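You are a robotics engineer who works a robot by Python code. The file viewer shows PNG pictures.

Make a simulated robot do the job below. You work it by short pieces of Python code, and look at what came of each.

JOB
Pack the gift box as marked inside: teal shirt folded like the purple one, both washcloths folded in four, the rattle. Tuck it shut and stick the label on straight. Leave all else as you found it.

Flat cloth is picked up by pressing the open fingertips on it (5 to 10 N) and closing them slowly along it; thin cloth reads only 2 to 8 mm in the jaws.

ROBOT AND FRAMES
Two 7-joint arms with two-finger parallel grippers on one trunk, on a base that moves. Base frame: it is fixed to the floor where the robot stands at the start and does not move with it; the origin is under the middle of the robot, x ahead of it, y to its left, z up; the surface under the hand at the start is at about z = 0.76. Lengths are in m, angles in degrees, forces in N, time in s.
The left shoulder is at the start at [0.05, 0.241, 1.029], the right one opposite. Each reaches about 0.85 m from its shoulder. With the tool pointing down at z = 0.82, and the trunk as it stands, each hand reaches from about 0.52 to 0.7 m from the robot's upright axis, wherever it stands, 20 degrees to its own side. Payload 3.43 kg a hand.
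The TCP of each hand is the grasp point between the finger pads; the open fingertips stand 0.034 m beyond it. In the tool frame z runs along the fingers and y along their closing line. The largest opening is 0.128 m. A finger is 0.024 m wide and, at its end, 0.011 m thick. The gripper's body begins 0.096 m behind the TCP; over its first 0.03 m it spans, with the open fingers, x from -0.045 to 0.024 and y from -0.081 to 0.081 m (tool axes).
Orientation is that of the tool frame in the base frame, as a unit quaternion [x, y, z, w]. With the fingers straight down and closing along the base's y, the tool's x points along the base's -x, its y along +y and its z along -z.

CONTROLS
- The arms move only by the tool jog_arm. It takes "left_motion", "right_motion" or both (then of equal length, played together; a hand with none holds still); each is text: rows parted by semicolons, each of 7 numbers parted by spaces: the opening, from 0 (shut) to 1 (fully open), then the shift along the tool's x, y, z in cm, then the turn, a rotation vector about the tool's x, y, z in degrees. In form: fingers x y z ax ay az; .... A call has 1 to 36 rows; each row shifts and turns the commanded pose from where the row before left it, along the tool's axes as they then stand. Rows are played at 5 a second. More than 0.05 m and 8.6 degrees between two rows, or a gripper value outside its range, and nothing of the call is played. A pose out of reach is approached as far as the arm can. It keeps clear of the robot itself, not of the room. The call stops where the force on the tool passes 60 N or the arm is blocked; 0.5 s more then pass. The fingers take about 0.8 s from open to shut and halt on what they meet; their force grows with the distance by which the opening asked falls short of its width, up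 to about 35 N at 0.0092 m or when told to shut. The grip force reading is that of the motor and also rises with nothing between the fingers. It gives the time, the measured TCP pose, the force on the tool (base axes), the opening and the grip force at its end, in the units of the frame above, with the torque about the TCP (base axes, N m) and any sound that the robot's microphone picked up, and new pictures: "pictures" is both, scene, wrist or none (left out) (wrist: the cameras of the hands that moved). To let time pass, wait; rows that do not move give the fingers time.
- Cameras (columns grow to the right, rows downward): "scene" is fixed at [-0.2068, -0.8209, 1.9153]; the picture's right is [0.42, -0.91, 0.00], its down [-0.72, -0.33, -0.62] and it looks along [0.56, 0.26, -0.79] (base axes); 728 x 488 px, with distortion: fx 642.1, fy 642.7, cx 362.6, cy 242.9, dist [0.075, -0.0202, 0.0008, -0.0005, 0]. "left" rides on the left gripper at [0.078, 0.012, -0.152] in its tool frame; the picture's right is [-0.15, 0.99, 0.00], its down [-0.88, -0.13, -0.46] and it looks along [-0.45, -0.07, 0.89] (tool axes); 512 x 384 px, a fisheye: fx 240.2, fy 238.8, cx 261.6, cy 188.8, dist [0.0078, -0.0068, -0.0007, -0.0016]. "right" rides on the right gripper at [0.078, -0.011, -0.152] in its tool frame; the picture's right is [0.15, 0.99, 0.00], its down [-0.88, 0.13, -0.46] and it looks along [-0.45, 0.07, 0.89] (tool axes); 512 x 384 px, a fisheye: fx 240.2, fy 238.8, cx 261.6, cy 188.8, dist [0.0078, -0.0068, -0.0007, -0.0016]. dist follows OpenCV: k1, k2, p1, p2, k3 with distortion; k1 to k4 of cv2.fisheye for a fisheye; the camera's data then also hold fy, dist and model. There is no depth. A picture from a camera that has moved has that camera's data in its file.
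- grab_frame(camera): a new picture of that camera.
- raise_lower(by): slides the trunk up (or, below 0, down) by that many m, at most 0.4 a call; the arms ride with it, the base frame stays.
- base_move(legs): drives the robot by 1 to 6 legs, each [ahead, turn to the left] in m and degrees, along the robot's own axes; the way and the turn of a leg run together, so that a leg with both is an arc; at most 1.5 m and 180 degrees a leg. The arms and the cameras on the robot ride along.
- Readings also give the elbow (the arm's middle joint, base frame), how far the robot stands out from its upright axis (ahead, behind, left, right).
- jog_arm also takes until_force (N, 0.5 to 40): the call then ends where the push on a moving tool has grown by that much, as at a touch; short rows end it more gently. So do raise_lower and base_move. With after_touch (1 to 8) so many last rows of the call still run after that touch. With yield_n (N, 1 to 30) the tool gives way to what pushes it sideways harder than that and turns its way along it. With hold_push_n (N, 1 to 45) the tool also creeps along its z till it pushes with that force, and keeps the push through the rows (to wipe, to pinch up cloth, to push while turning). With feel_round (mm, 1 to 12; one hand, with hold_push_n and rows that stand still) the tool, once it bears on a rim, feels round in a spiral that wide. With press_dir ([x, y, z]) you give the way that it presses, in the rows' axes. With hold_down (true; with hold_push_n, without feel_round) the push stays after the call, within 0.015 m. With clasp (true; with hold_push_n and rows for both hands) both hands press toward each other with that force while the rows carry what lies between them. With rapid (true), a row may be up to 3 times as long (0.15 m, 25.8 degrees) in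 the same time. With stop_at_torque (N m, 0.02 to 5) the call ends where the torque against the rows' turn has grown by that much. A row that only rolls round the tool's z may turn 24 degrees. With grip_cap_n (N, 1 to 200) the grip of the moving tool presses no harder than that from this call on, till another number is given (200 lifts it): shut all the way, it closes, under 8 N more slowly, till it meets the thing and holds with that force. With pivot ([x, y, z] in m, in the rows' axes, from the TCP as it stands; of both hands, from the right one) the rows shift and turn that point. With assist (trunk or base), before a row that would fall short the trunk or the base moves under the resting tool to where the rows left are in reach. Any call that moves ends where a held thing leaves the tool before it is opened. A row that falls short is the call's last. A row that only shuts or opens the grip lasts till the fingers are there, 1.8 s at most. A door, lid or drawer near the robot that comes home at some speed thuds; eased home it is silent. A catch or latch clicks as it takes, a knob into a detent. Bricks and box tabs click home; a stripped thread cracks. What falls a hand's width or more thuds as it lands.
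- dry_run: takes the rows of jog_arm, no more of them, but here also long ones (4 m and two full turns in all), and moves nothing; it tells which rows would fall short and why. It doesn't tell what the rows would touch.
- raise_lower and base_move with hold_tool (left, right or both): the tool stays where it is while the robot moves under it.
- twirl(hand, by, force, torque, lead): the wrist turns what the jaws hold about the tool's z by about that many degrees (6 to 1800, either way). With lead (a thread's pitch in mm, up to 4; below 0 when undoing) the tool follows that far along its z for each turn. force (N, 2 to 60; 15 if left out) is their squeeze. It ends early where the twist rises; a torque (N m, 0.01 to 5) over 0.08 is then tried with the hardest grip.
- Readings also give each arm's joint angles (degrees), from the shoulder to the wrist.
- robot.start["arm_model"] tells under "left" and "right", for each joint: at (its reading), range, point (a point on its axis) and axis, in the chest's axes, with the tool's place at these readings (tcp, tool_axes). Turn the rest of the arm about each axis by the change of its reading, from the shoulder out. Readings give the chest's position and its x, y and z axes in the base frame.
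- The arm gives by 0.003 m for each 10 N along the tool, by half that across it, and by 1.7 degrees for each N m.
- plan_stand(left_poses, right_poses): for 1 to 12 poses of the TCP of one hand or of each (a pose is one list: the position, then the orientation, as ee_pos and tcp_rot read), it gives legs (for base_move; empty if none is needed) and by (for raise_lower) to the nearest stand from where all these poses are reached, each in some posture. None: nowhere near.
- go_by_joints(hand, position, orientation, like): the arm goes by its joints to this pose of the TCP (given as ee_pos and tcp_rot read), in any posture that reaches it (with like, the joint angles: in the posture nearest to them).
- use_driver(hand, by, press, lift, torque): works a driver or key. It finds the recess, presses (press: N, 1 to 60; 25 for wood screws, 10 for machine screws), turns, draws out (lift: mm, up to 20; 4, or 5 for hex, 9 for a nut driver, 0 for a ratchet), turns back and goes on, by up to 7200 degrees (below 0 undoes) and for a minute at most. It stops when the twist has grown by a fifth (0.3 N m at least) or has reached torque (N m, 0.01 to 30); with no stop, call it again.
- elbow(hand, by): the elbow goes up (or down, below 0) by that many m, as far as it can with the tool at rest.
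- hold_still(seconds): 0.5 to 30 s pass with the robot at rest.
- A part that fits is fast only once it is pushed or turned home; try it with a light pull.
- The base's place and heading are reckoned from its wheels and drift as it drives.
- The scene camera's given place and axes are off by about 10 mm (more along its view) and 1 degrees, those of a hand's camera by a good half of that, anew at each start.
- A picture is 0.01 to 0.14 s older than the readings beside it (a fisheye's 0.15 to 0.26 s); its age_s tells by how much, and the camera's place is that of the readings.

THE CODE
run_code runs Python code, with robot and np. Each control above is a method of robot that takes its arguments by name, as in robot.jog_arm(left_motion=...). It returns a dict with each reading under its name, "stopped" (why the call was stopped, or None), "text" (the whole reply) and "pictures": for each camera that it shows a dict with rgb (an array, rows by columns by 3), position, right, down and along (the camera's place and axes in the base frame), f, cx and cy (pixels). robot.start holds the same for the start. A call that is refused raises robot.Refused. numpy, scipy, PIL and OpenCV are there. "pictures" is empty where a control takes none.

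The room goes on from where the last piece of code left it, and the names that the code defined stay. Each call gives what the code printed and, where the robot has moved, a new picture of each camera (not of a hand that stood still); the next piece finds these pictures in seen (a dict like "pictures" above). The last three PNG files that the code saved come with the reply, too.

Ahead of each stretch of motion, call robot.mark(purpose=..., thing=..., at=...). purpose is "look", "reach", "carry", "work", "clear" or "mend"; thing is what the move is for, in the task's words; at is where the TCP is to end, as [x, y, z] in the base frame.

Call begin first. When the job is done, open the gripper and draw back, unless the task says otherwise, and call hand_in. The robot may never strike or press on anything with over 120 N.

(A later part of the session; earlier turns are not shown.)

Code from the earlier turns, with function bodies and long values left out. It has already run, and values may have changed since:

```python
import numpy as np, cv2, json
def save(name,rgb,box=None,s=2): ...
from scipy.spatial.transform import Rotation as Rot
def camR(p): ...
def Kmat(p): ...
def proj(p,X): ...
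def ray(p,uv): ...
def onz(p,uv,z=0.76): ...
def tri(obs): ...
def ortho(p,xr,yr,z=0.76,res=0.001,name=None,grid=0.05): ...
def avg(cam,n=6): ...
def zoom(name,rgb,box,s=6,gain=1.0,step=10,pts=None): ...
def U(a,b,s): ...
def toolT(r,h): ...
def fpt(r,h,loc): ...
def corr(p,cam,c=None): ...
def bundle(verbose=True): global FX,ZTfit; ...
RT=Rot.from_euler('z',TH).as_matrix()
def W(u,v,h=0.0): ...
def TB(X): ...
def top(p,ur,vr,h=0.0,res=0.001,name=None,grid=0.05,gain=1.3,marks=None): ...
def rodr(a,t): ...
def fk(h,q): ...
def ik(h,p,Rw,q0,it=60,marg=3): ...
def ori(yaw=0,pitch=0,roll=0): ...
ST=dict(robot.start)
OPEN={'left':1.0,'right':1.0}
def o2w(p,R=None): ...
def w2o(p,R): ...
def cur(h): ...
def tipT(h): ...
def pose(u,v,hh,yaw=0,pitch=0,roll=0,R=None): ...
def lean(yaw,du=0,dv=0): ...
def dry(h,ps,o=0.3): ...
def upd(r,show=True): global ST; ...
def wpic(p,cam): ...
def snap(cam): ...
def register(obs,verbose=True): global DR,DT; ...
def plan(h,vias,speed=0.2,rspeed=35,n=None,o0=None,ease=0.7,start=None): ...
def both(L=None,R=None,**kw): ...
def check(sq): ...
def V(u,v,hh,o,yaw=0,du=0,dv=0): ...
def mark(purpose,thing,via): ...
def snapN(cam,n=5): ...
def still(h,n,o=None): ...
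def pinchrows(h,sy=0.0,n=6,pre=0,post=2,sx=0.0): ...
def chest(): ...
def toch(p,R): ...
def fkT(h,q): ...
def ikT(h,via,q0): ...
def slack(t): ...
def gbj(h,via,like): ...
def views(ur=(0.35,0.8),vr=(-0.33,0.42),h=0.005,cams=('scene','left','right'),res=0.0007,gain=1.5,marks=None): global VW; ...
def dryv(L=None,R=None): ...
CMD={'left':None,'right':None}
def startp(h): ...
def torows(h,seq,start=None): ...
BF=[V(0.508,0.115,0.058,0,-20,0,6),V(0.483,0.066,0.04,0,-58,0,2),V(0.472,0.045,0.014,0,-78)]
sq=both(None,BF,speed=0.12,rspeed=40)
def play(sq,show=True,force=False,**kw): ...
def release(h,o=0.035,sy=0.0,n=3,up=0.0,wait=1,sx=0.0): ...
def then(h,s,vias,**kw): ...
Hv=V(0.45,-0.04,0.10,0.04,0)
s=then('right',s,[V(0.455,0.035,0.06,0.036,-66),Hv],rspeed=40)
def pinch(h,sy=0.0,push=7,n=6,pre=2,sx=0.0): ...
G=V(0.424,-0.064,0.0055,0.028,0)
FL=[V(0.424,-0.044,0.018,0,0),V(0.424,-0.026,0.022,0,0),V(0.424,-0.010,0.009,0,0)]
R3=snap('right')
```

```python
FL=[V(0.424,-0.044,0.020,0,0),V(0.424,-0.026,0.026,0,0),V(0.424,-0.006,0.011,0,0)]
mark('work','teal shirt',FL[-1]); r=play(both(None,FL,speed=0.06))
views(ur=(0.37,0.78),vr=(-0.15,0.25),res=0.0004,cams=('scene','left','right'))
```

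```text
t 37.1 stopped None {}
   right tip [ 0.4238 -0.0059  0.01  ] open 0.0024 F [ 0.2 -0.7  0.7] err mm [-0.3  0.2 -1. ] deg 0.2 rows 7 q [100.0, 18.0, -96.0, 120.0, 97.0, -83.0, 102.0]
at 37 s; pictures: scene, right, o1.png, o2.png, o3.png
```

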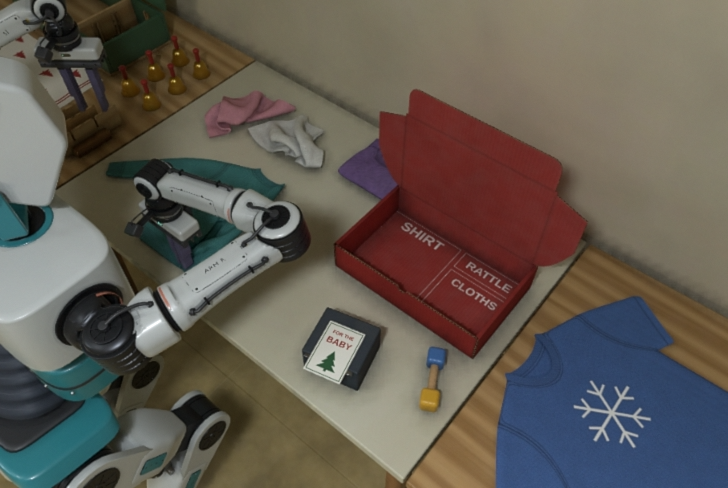

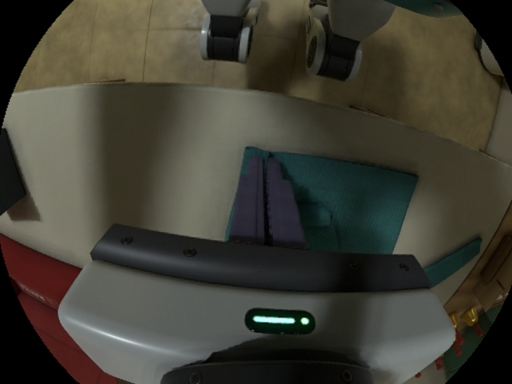

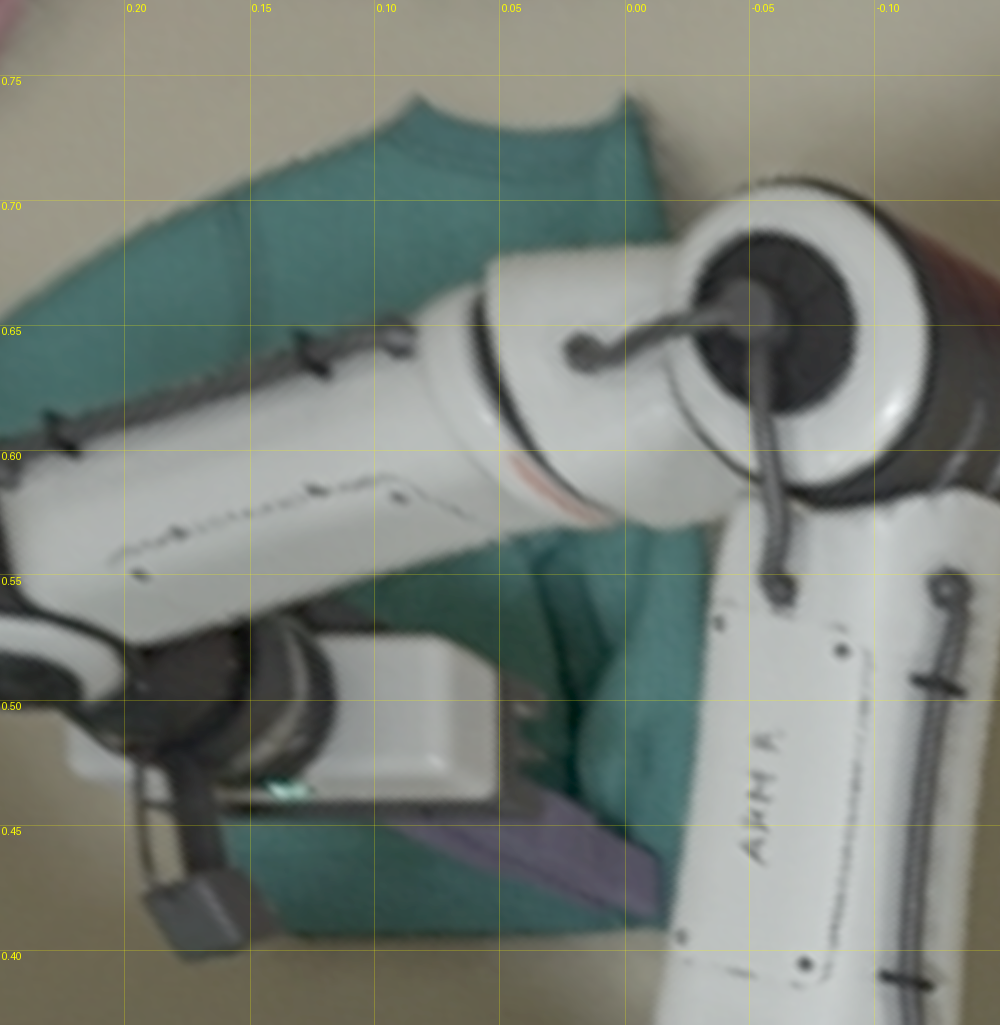

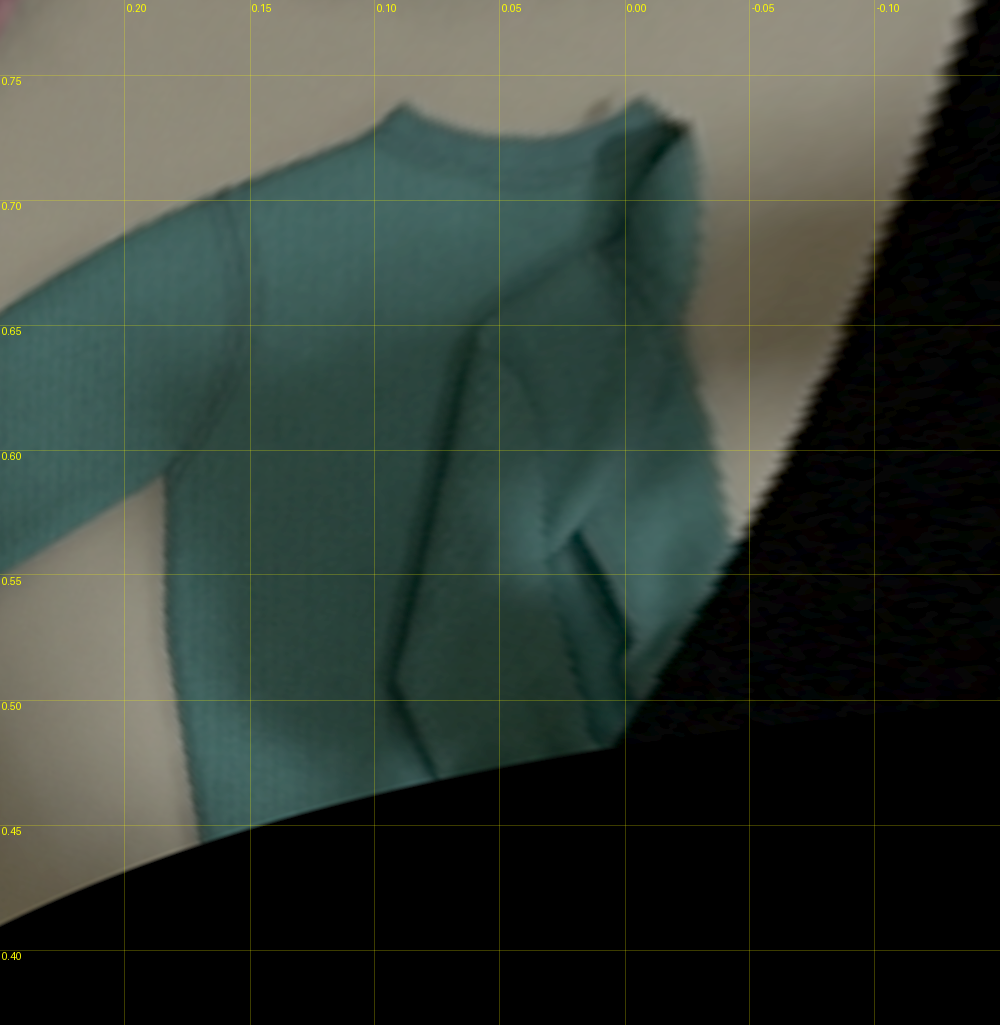

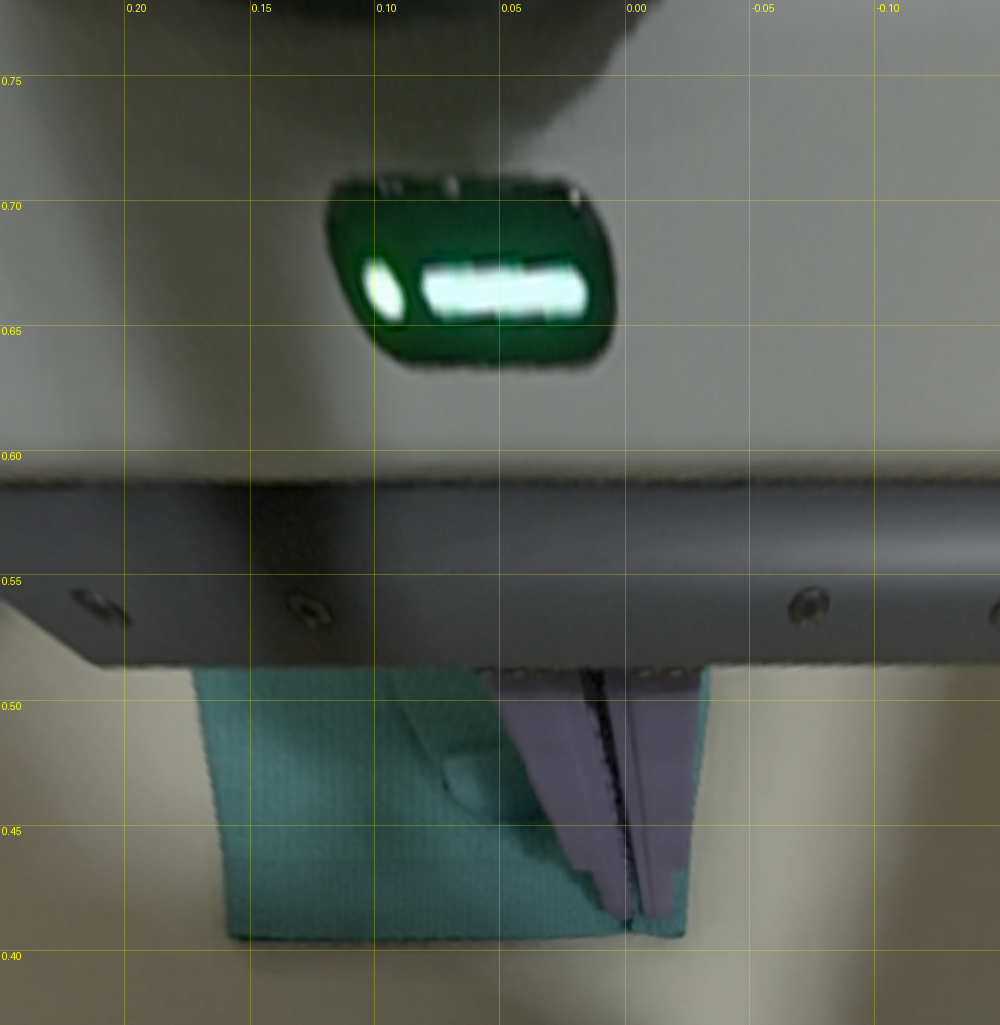

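```python
s=release('right',0.02,0.012,n=2)
Wr=V(0.56,-0.30,0.17,0.04,35,10,0)
s=then('right',s,[V(0.426,0.010,0.04,0.024,2),V(0.47,-0.10,0.13,0.035,15,4),Wr],rspeed=40)
G=V(0.519,0.351,0.0055,0.04,40)
Gh=V(0.52,0.352,0.04,0.04,40)
sl=plan('left',[V(0.524,0.36,0.09,0.04,40),Gh],n=len(s))
mark('reach','teal shirt',G); r=play({'right':s,'left':sl})
views(ur=(0.37,0.78),vr=(-0.10,0.42),res=0.0004,cams=('scene','left','right'),marks=[(0.519,0.351)])
```

```text
t 41.3 stopped None {}
   right tip [ 0.5614 -0.3     0.1694] open 0.0393 F [-0.9  0.1 -0.7] err mm [ 1.5  0.  -0.6] deg 0.13 rows 15 q [107.0, 63.0, -79.0, 108.0, 99.0, -106.0, 11.0]
   left tip [0.5208 0.3525 0.0394] open 0.0396 F [ 0.7  0.3 -1.5] err mm [ 0.9  0.3 -0.6] deg 0.37 rows 15 q [98.0, 71.0, -91.0, 114.0, -85.0, 95.0, -96.0]
at 41 s; pictures: scene, right, left, o1.png, o2.png, o3.png
```

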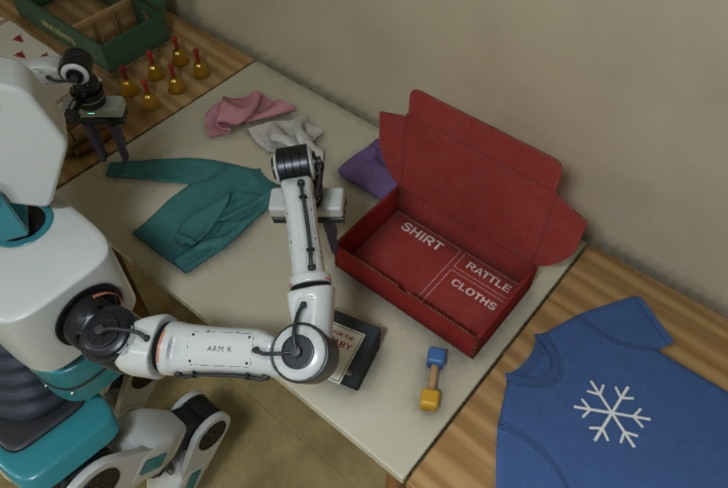

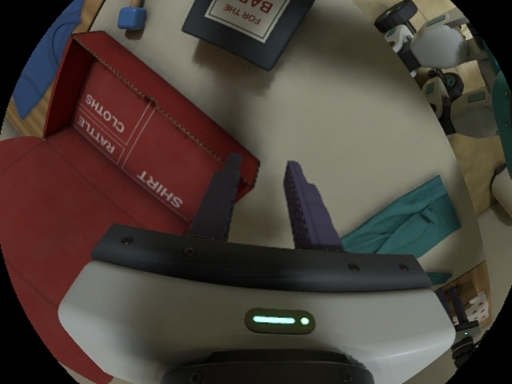

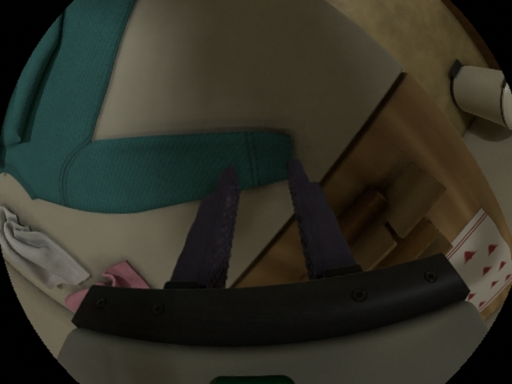

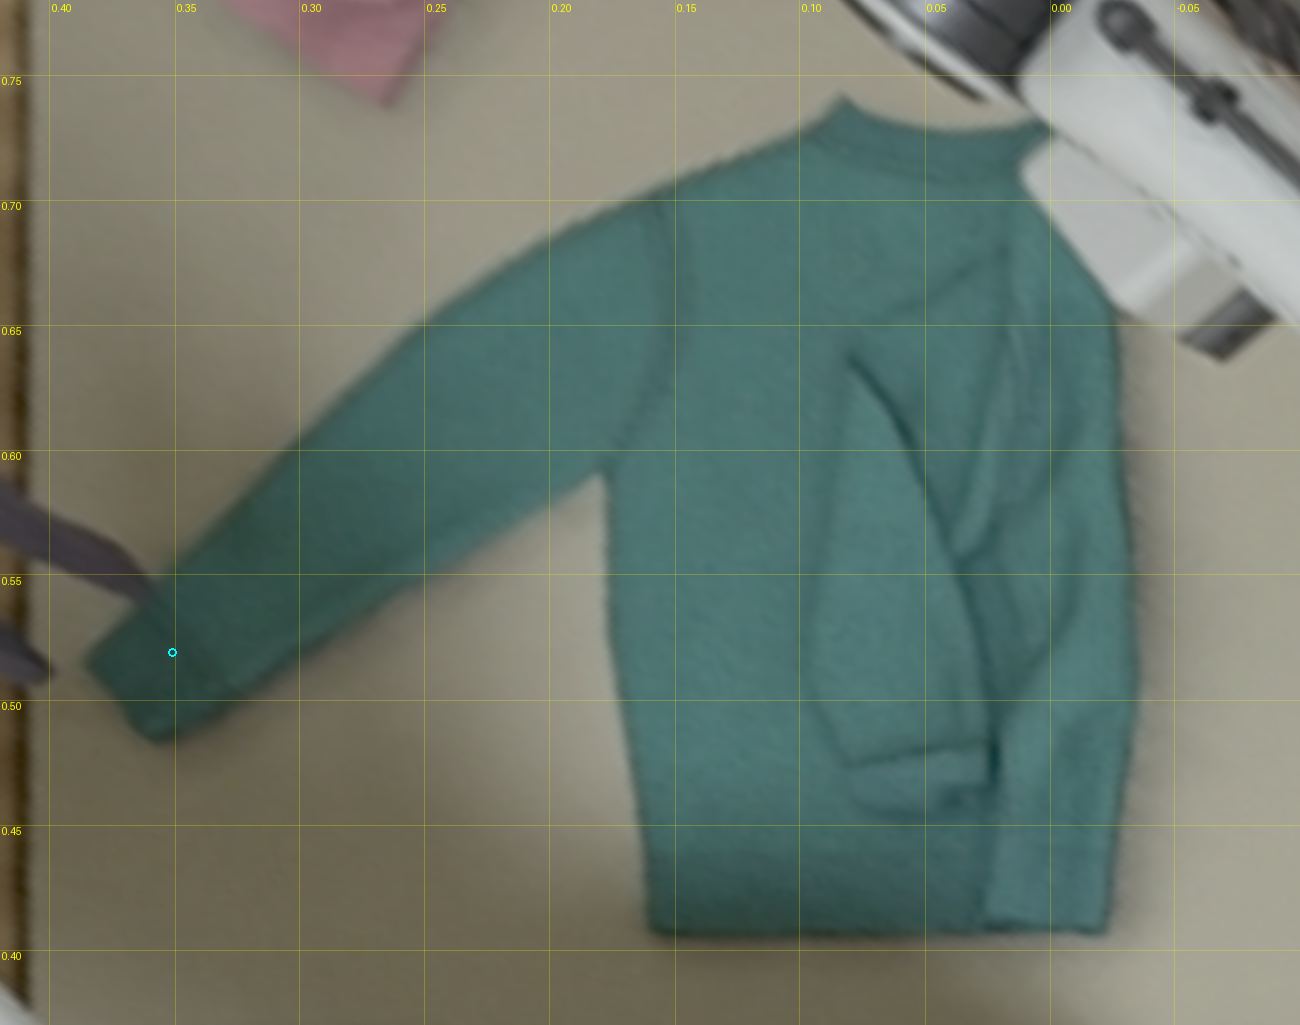

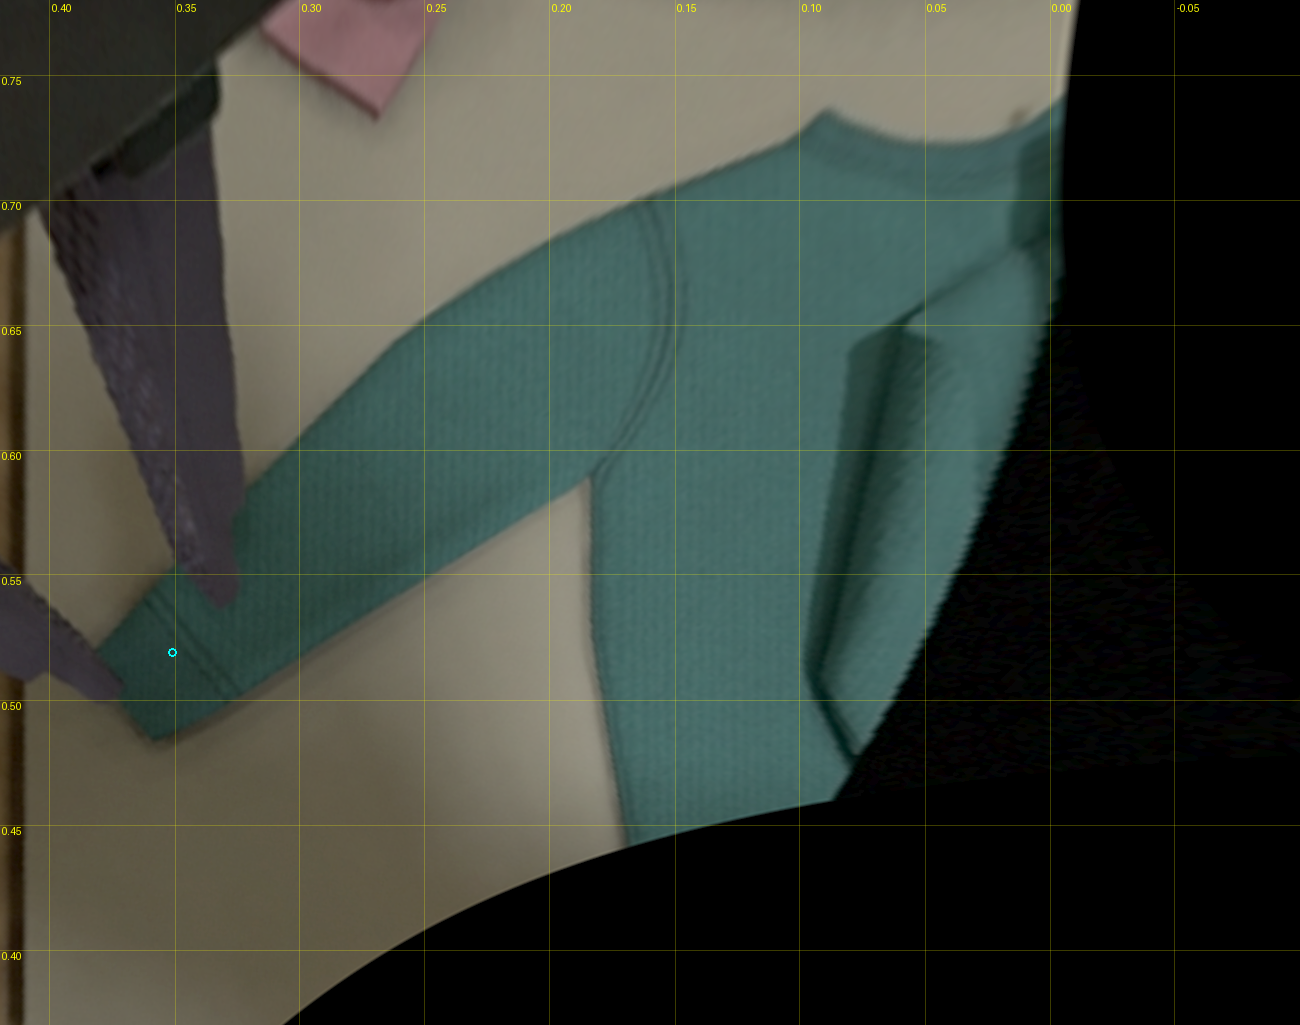

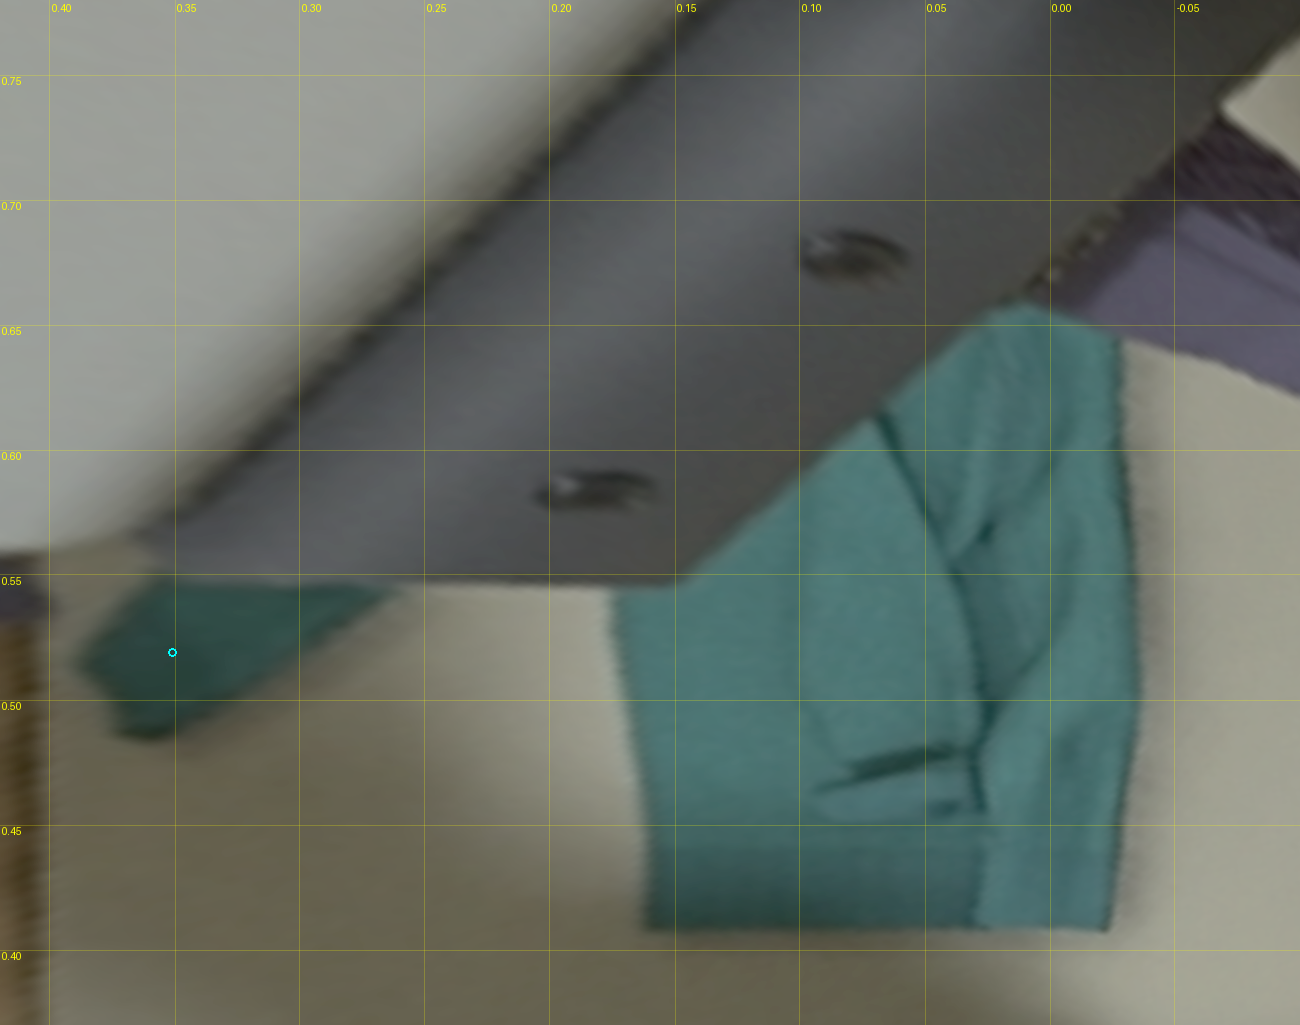

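```python
G=V(0.519,0.350,0.006,0.04,40)
FL=[V(0.532,0.292,0.065,0,32),V(0.54,0.122,0.155,0,10,0,-8),V(0.54,-0.005,0.115,0,-5,0,-12),V(0.54,-0.066,0.052,0,-15,0,-12)]
BF=[V(0.512,-0.018,0.068,0,20,0,-6),V(0.485,0.032,0.05,0,58,0,-2),V(0.470,0.056,0.020,0,78)]
t=dryv([G]+FL+BF); print(t); assert 'every row' in t
r=play(both([G],None,speed=0.12))
r=pinch('left',-0.016)
assert ST['left_opening']>0.0015
mark('work','teal shirt',FL[-1]); r=play(both(FL,None,speed=0.14))
views(ur=(0.37,0.78),vr=(-0.12,0.25),res=0.0004,cams=('scene','left'))
```

```text
every row is in reach
t 42.3 stopped None {}
   left tip [0.5187 0.3497 0.0051] open 0.0396 F [-0.3  0.6  1.2] err mm [-0.2 -0.5 -0.9] deg 0.37 rows 3 q [94.0, 71.0, -93.0, 115.0, -88.0, 91.0, -96.0]
pinch left stopped None tip [0.5295 0.3394 0.0047] open 0.0031 grip 31.5 F [-1.4, 1.0, 5.6]
t 48.7 stopped None {}
   left tip [ 0.538  -0.0649  0.0536] open 0.0031 F [0.3 0.3 0.1] err mm [-2.   1.3  1.5] deg 0.42 rows 19 q [95.0, 9.0, -86.0, 91.0, -84.0, 82.0, -113.0]
at 49 s; pictures: scene, left, o1.png, o2.png
```

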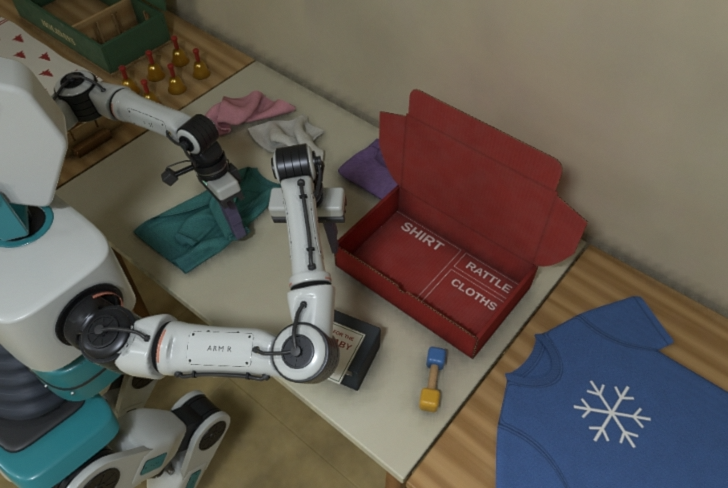

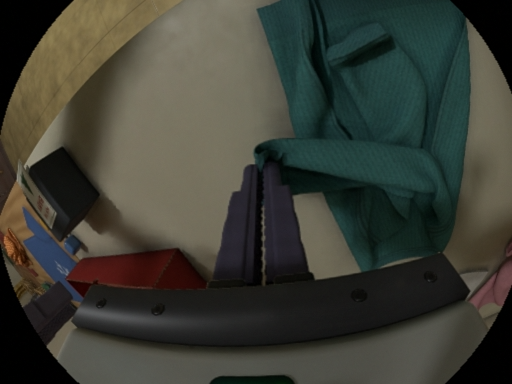

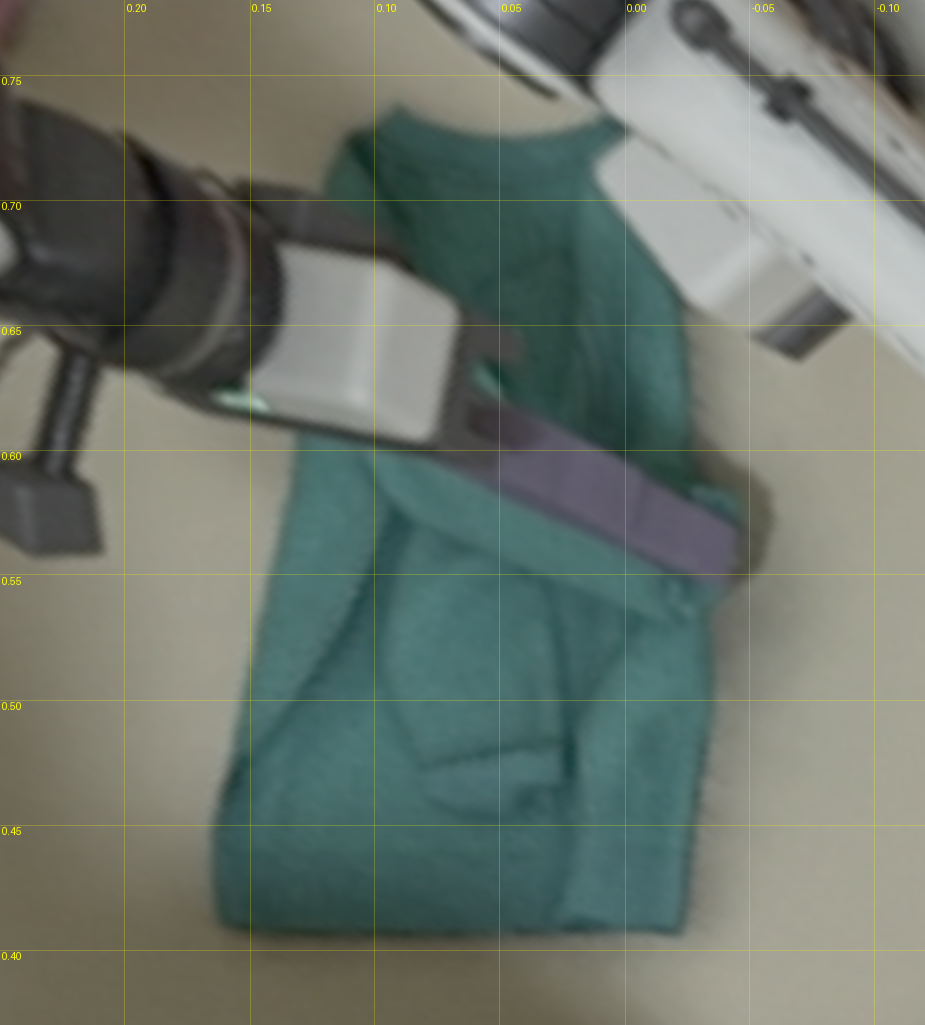

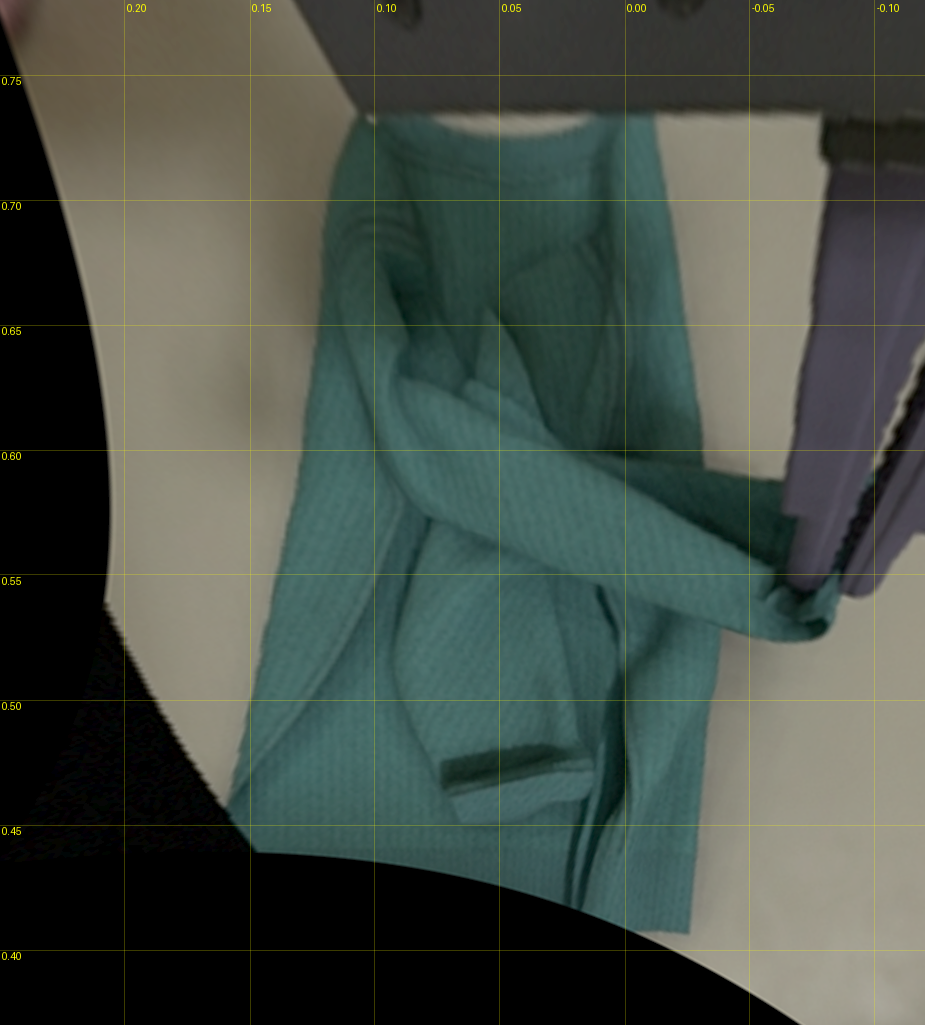

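```python
X1=V(0.534,-0.088,0.040,0,-15,0,-12)
BF=[X1,V(0.512,-0.028,0.066,0,18,0,-6),V(0.486,0.028,0.05,0,58,0,-2),V(0.468,0.052,0.021,0,78)]
s=plan('left',[X1],speed=0.06)
s=then('left',s,BF[1:],speed=0.12,rspeed=40)
mark('work','teal shirt',BF[-1]); r=play({'left':s})
views(ur=(0.37,0.78),vr=(-0.12,0.25),res=0.0004,cams=('scene','left','right'))
```

```text
t 52.8 stopped None {}
   left tip [0.4666 0.0511 0.0199] open 0.0031 F [ 1.1 -0.9  0.6] err mm [-1.3 -0.8 -1.1] deg 0.23 rows 18 q [101.0, 22.0, -97.0, 115.0, -81.0, 83.0, -10.0]
at 53 s; pictures: scene, left, o1.png, o2.png, o3.png
```

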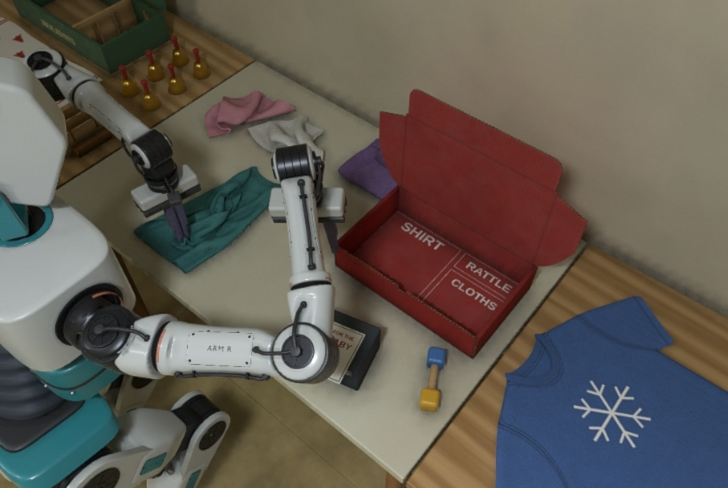

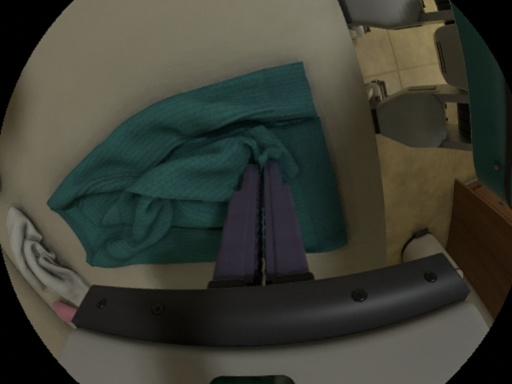

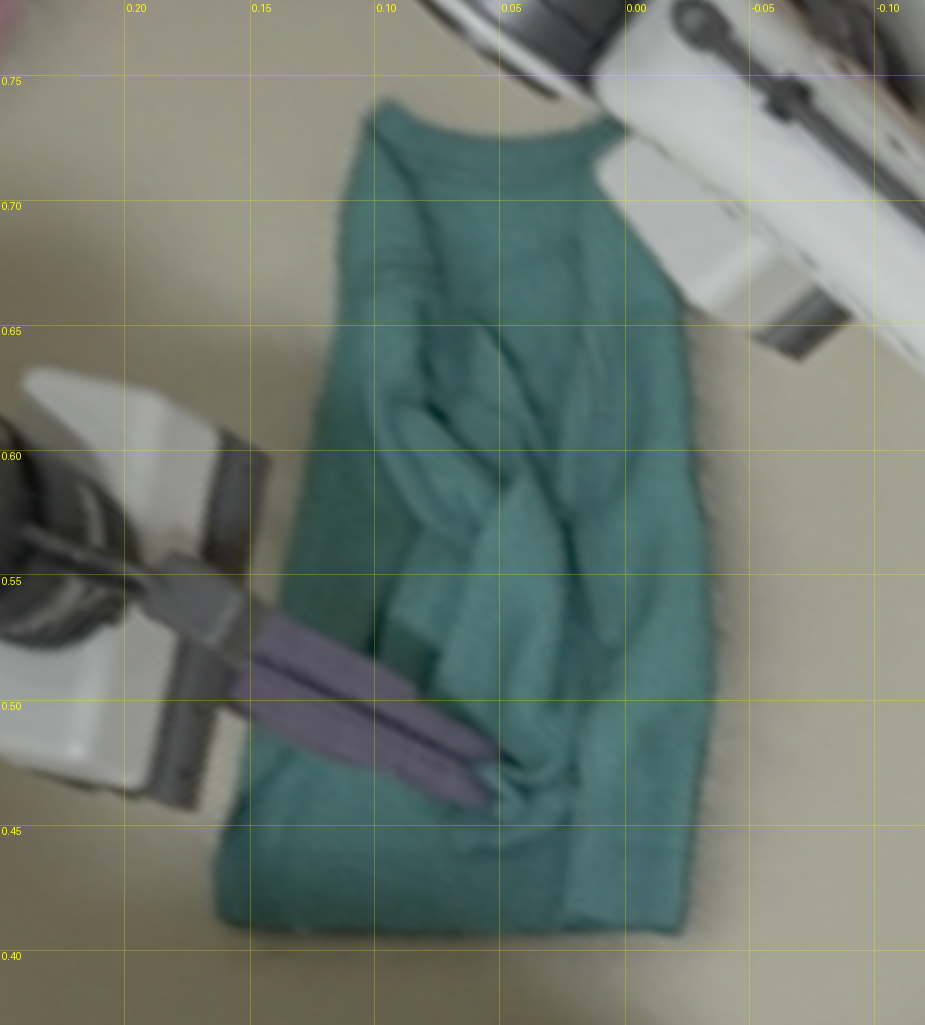

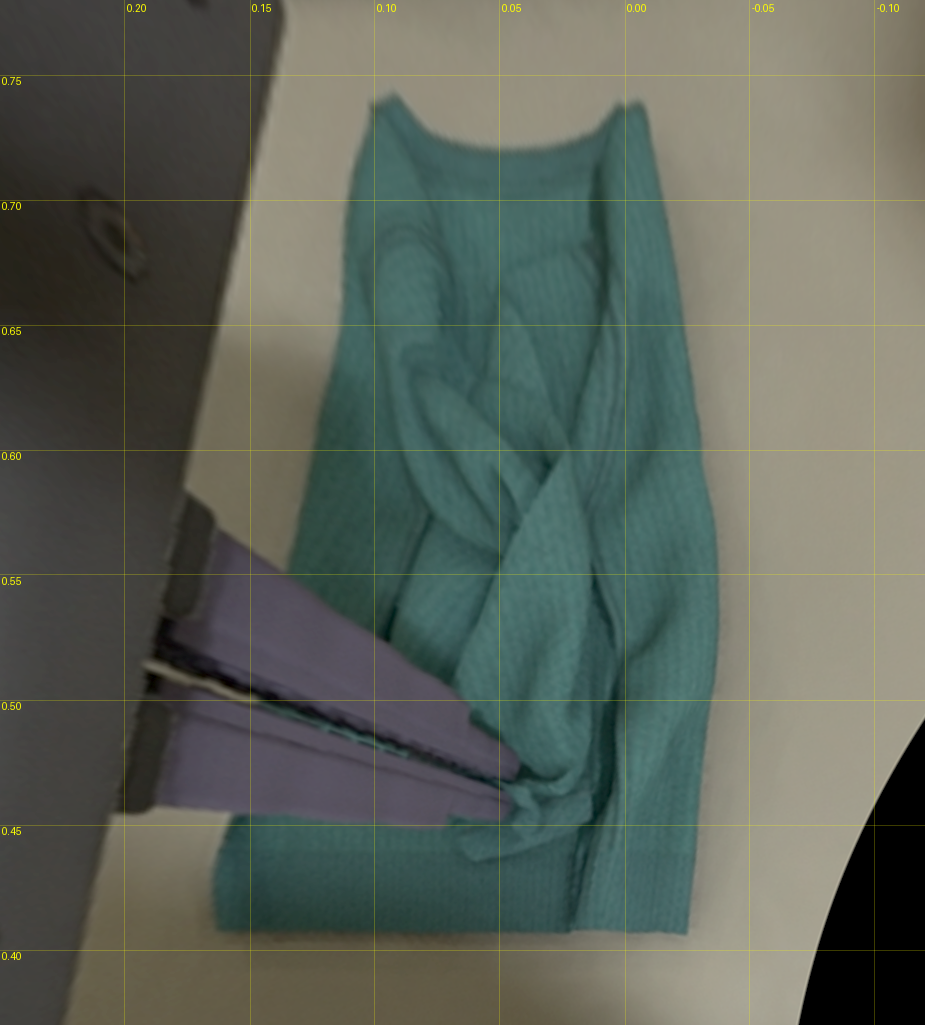

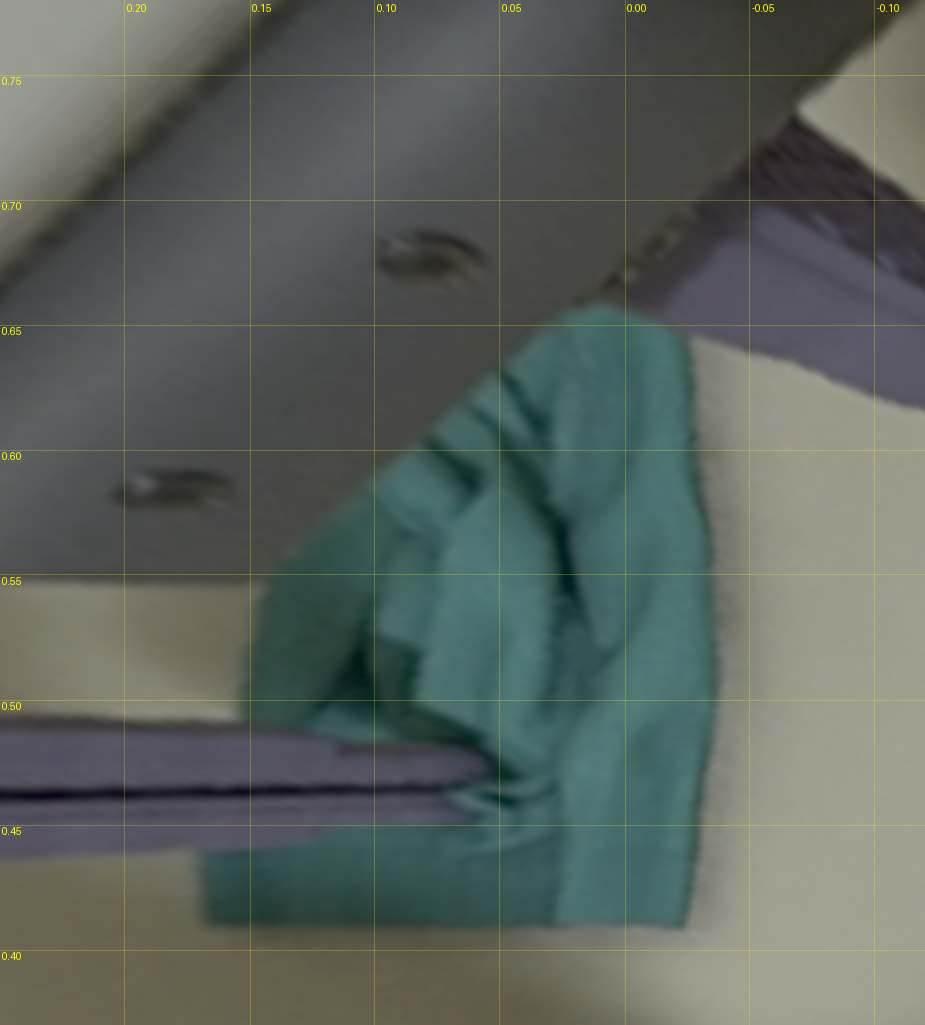

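```python
s=release('left',0.03,0.012)
Hv=V(0.428,0.158,0.04,0.028,0)
s=then('left',s,[V(0.456,0.058,0.065,0.03,66),V(0.435,0.14,0.07,0.028,15),Hv],rspeed=42)
mark('reach','teal shirt',V(0.428,0.16,0.005,0.028)); r=play({'left':s})
views(ur=(0.37,0.78),vr=(-0.12,0.25),res=0.0004,cams=('scene','left'))
```

```text
t 56.2 stopped None {}
   left tip [0.427  0.1588 0.0391] open 0.0287 F [-0.5  0.5  0. ] err mm [-0.9  1.1 -0.9] deg 0.59 rows 15 q [97.0, 45.0, -87.0, 133.0, -81.0, 92.0, -91.0]
at 56 s; pictures: scene, left, o1.png, o2.png
```

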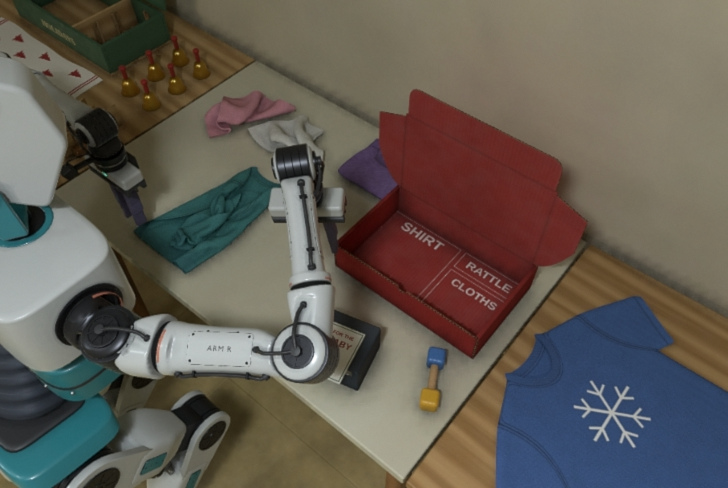

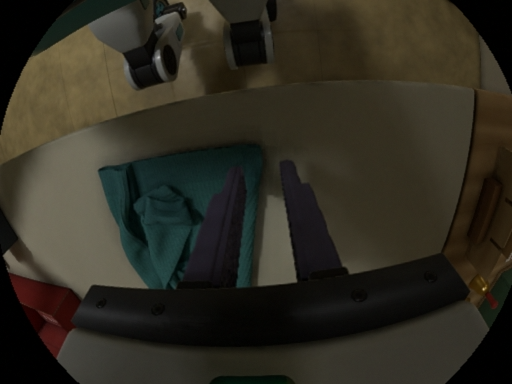

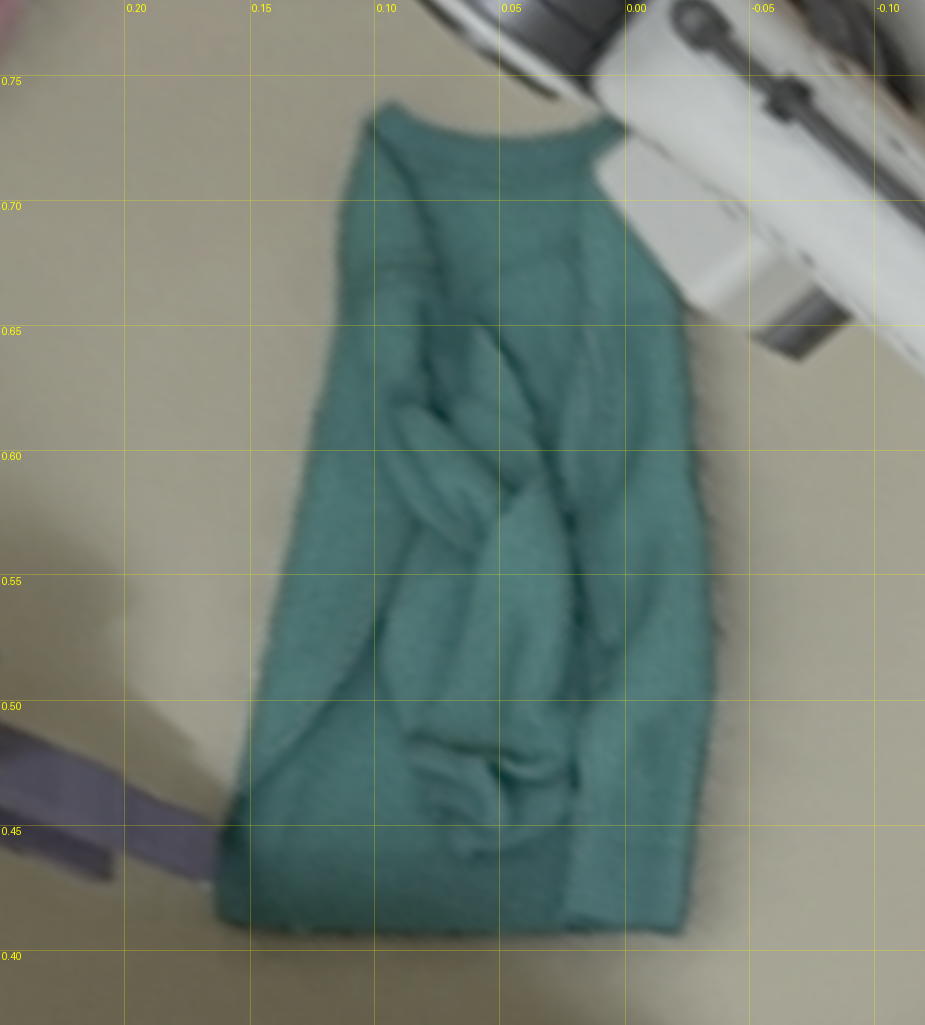

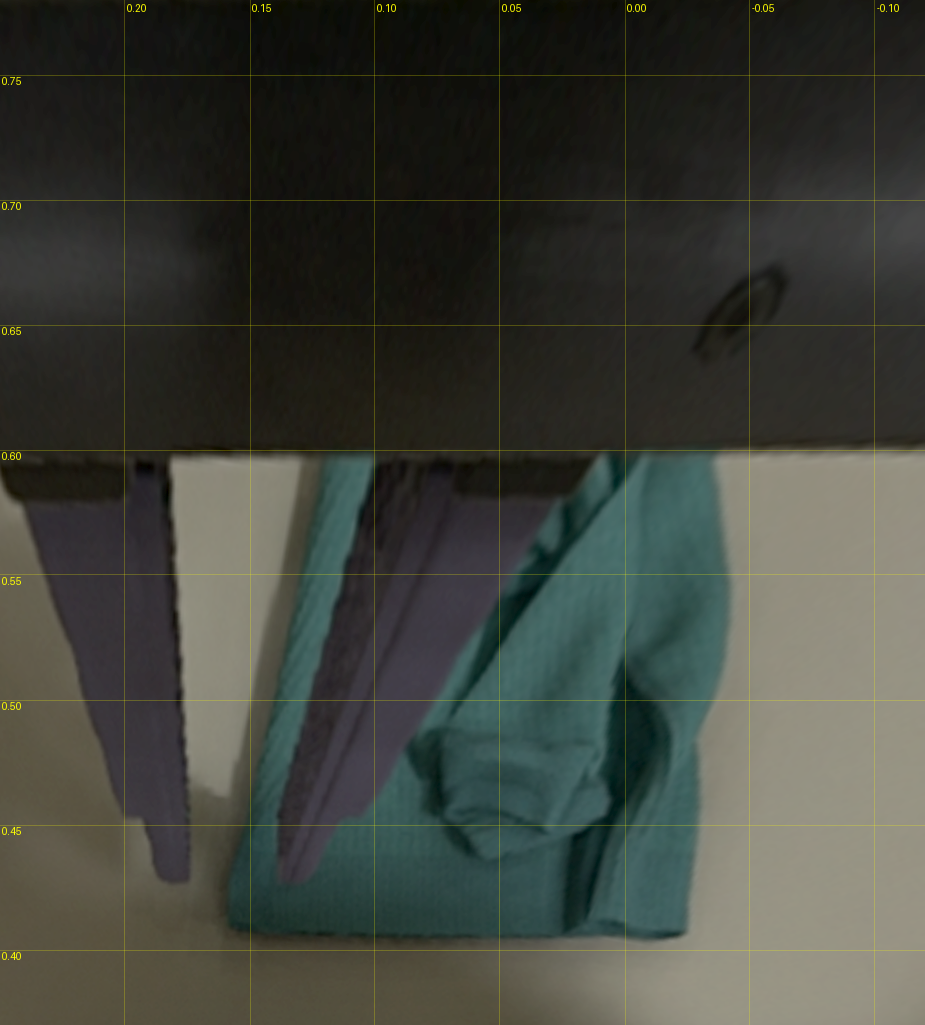

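```python
G=V(0.427,0.155,0.006,0.028,0)
FL=[V(0.426,0.136,0.019,0,0),V(0.425,0.120,0.024,0,0),V(0.424,0.101,0.012,0,0)]
r=play(both([G],None,speed=0.1))
r=pinch('left',-0.011,6,n=5)
assert ST['left_opening']>0.001
mark('work','teal shirt',FL[-1]); r=play(both(FL,None,speed=0.06))
views(ur=(0.37,0.78),vr=(-0.12,0.25),res=0.0004,cams=('scene','left'))
```

```text
t 57.4 stopped None {}
   left tip [0.4253 0.1549 0.0073] open 0.0287 F [ 0.4 -0.1  0.6] err mm [-1.5  0.2  1.3] deg 0.59 rows 4 q [94.0, 44.0, -92.0, 134.0, -87.0, 88.0, -90.0]
pinch left stopped None tip [0.4262 0.1442 0.0042] open 0.0024 grip 32.3 F [0.3, 0.8, 5.8]
t 61.0 stopped None {}
   left tip [0.4235 0.1003 0.0119] open 0.0024 F [ 0.1  0.  -0.7] err mm [-0.5 -0.8 -0.1] deg 0.25 rows 7 q [94.0, 32.0, -91.0, 129.0, -86.0, 89.0, -82.0]
at 61 s; pictures: scene, left, o1.png, o2.png
```

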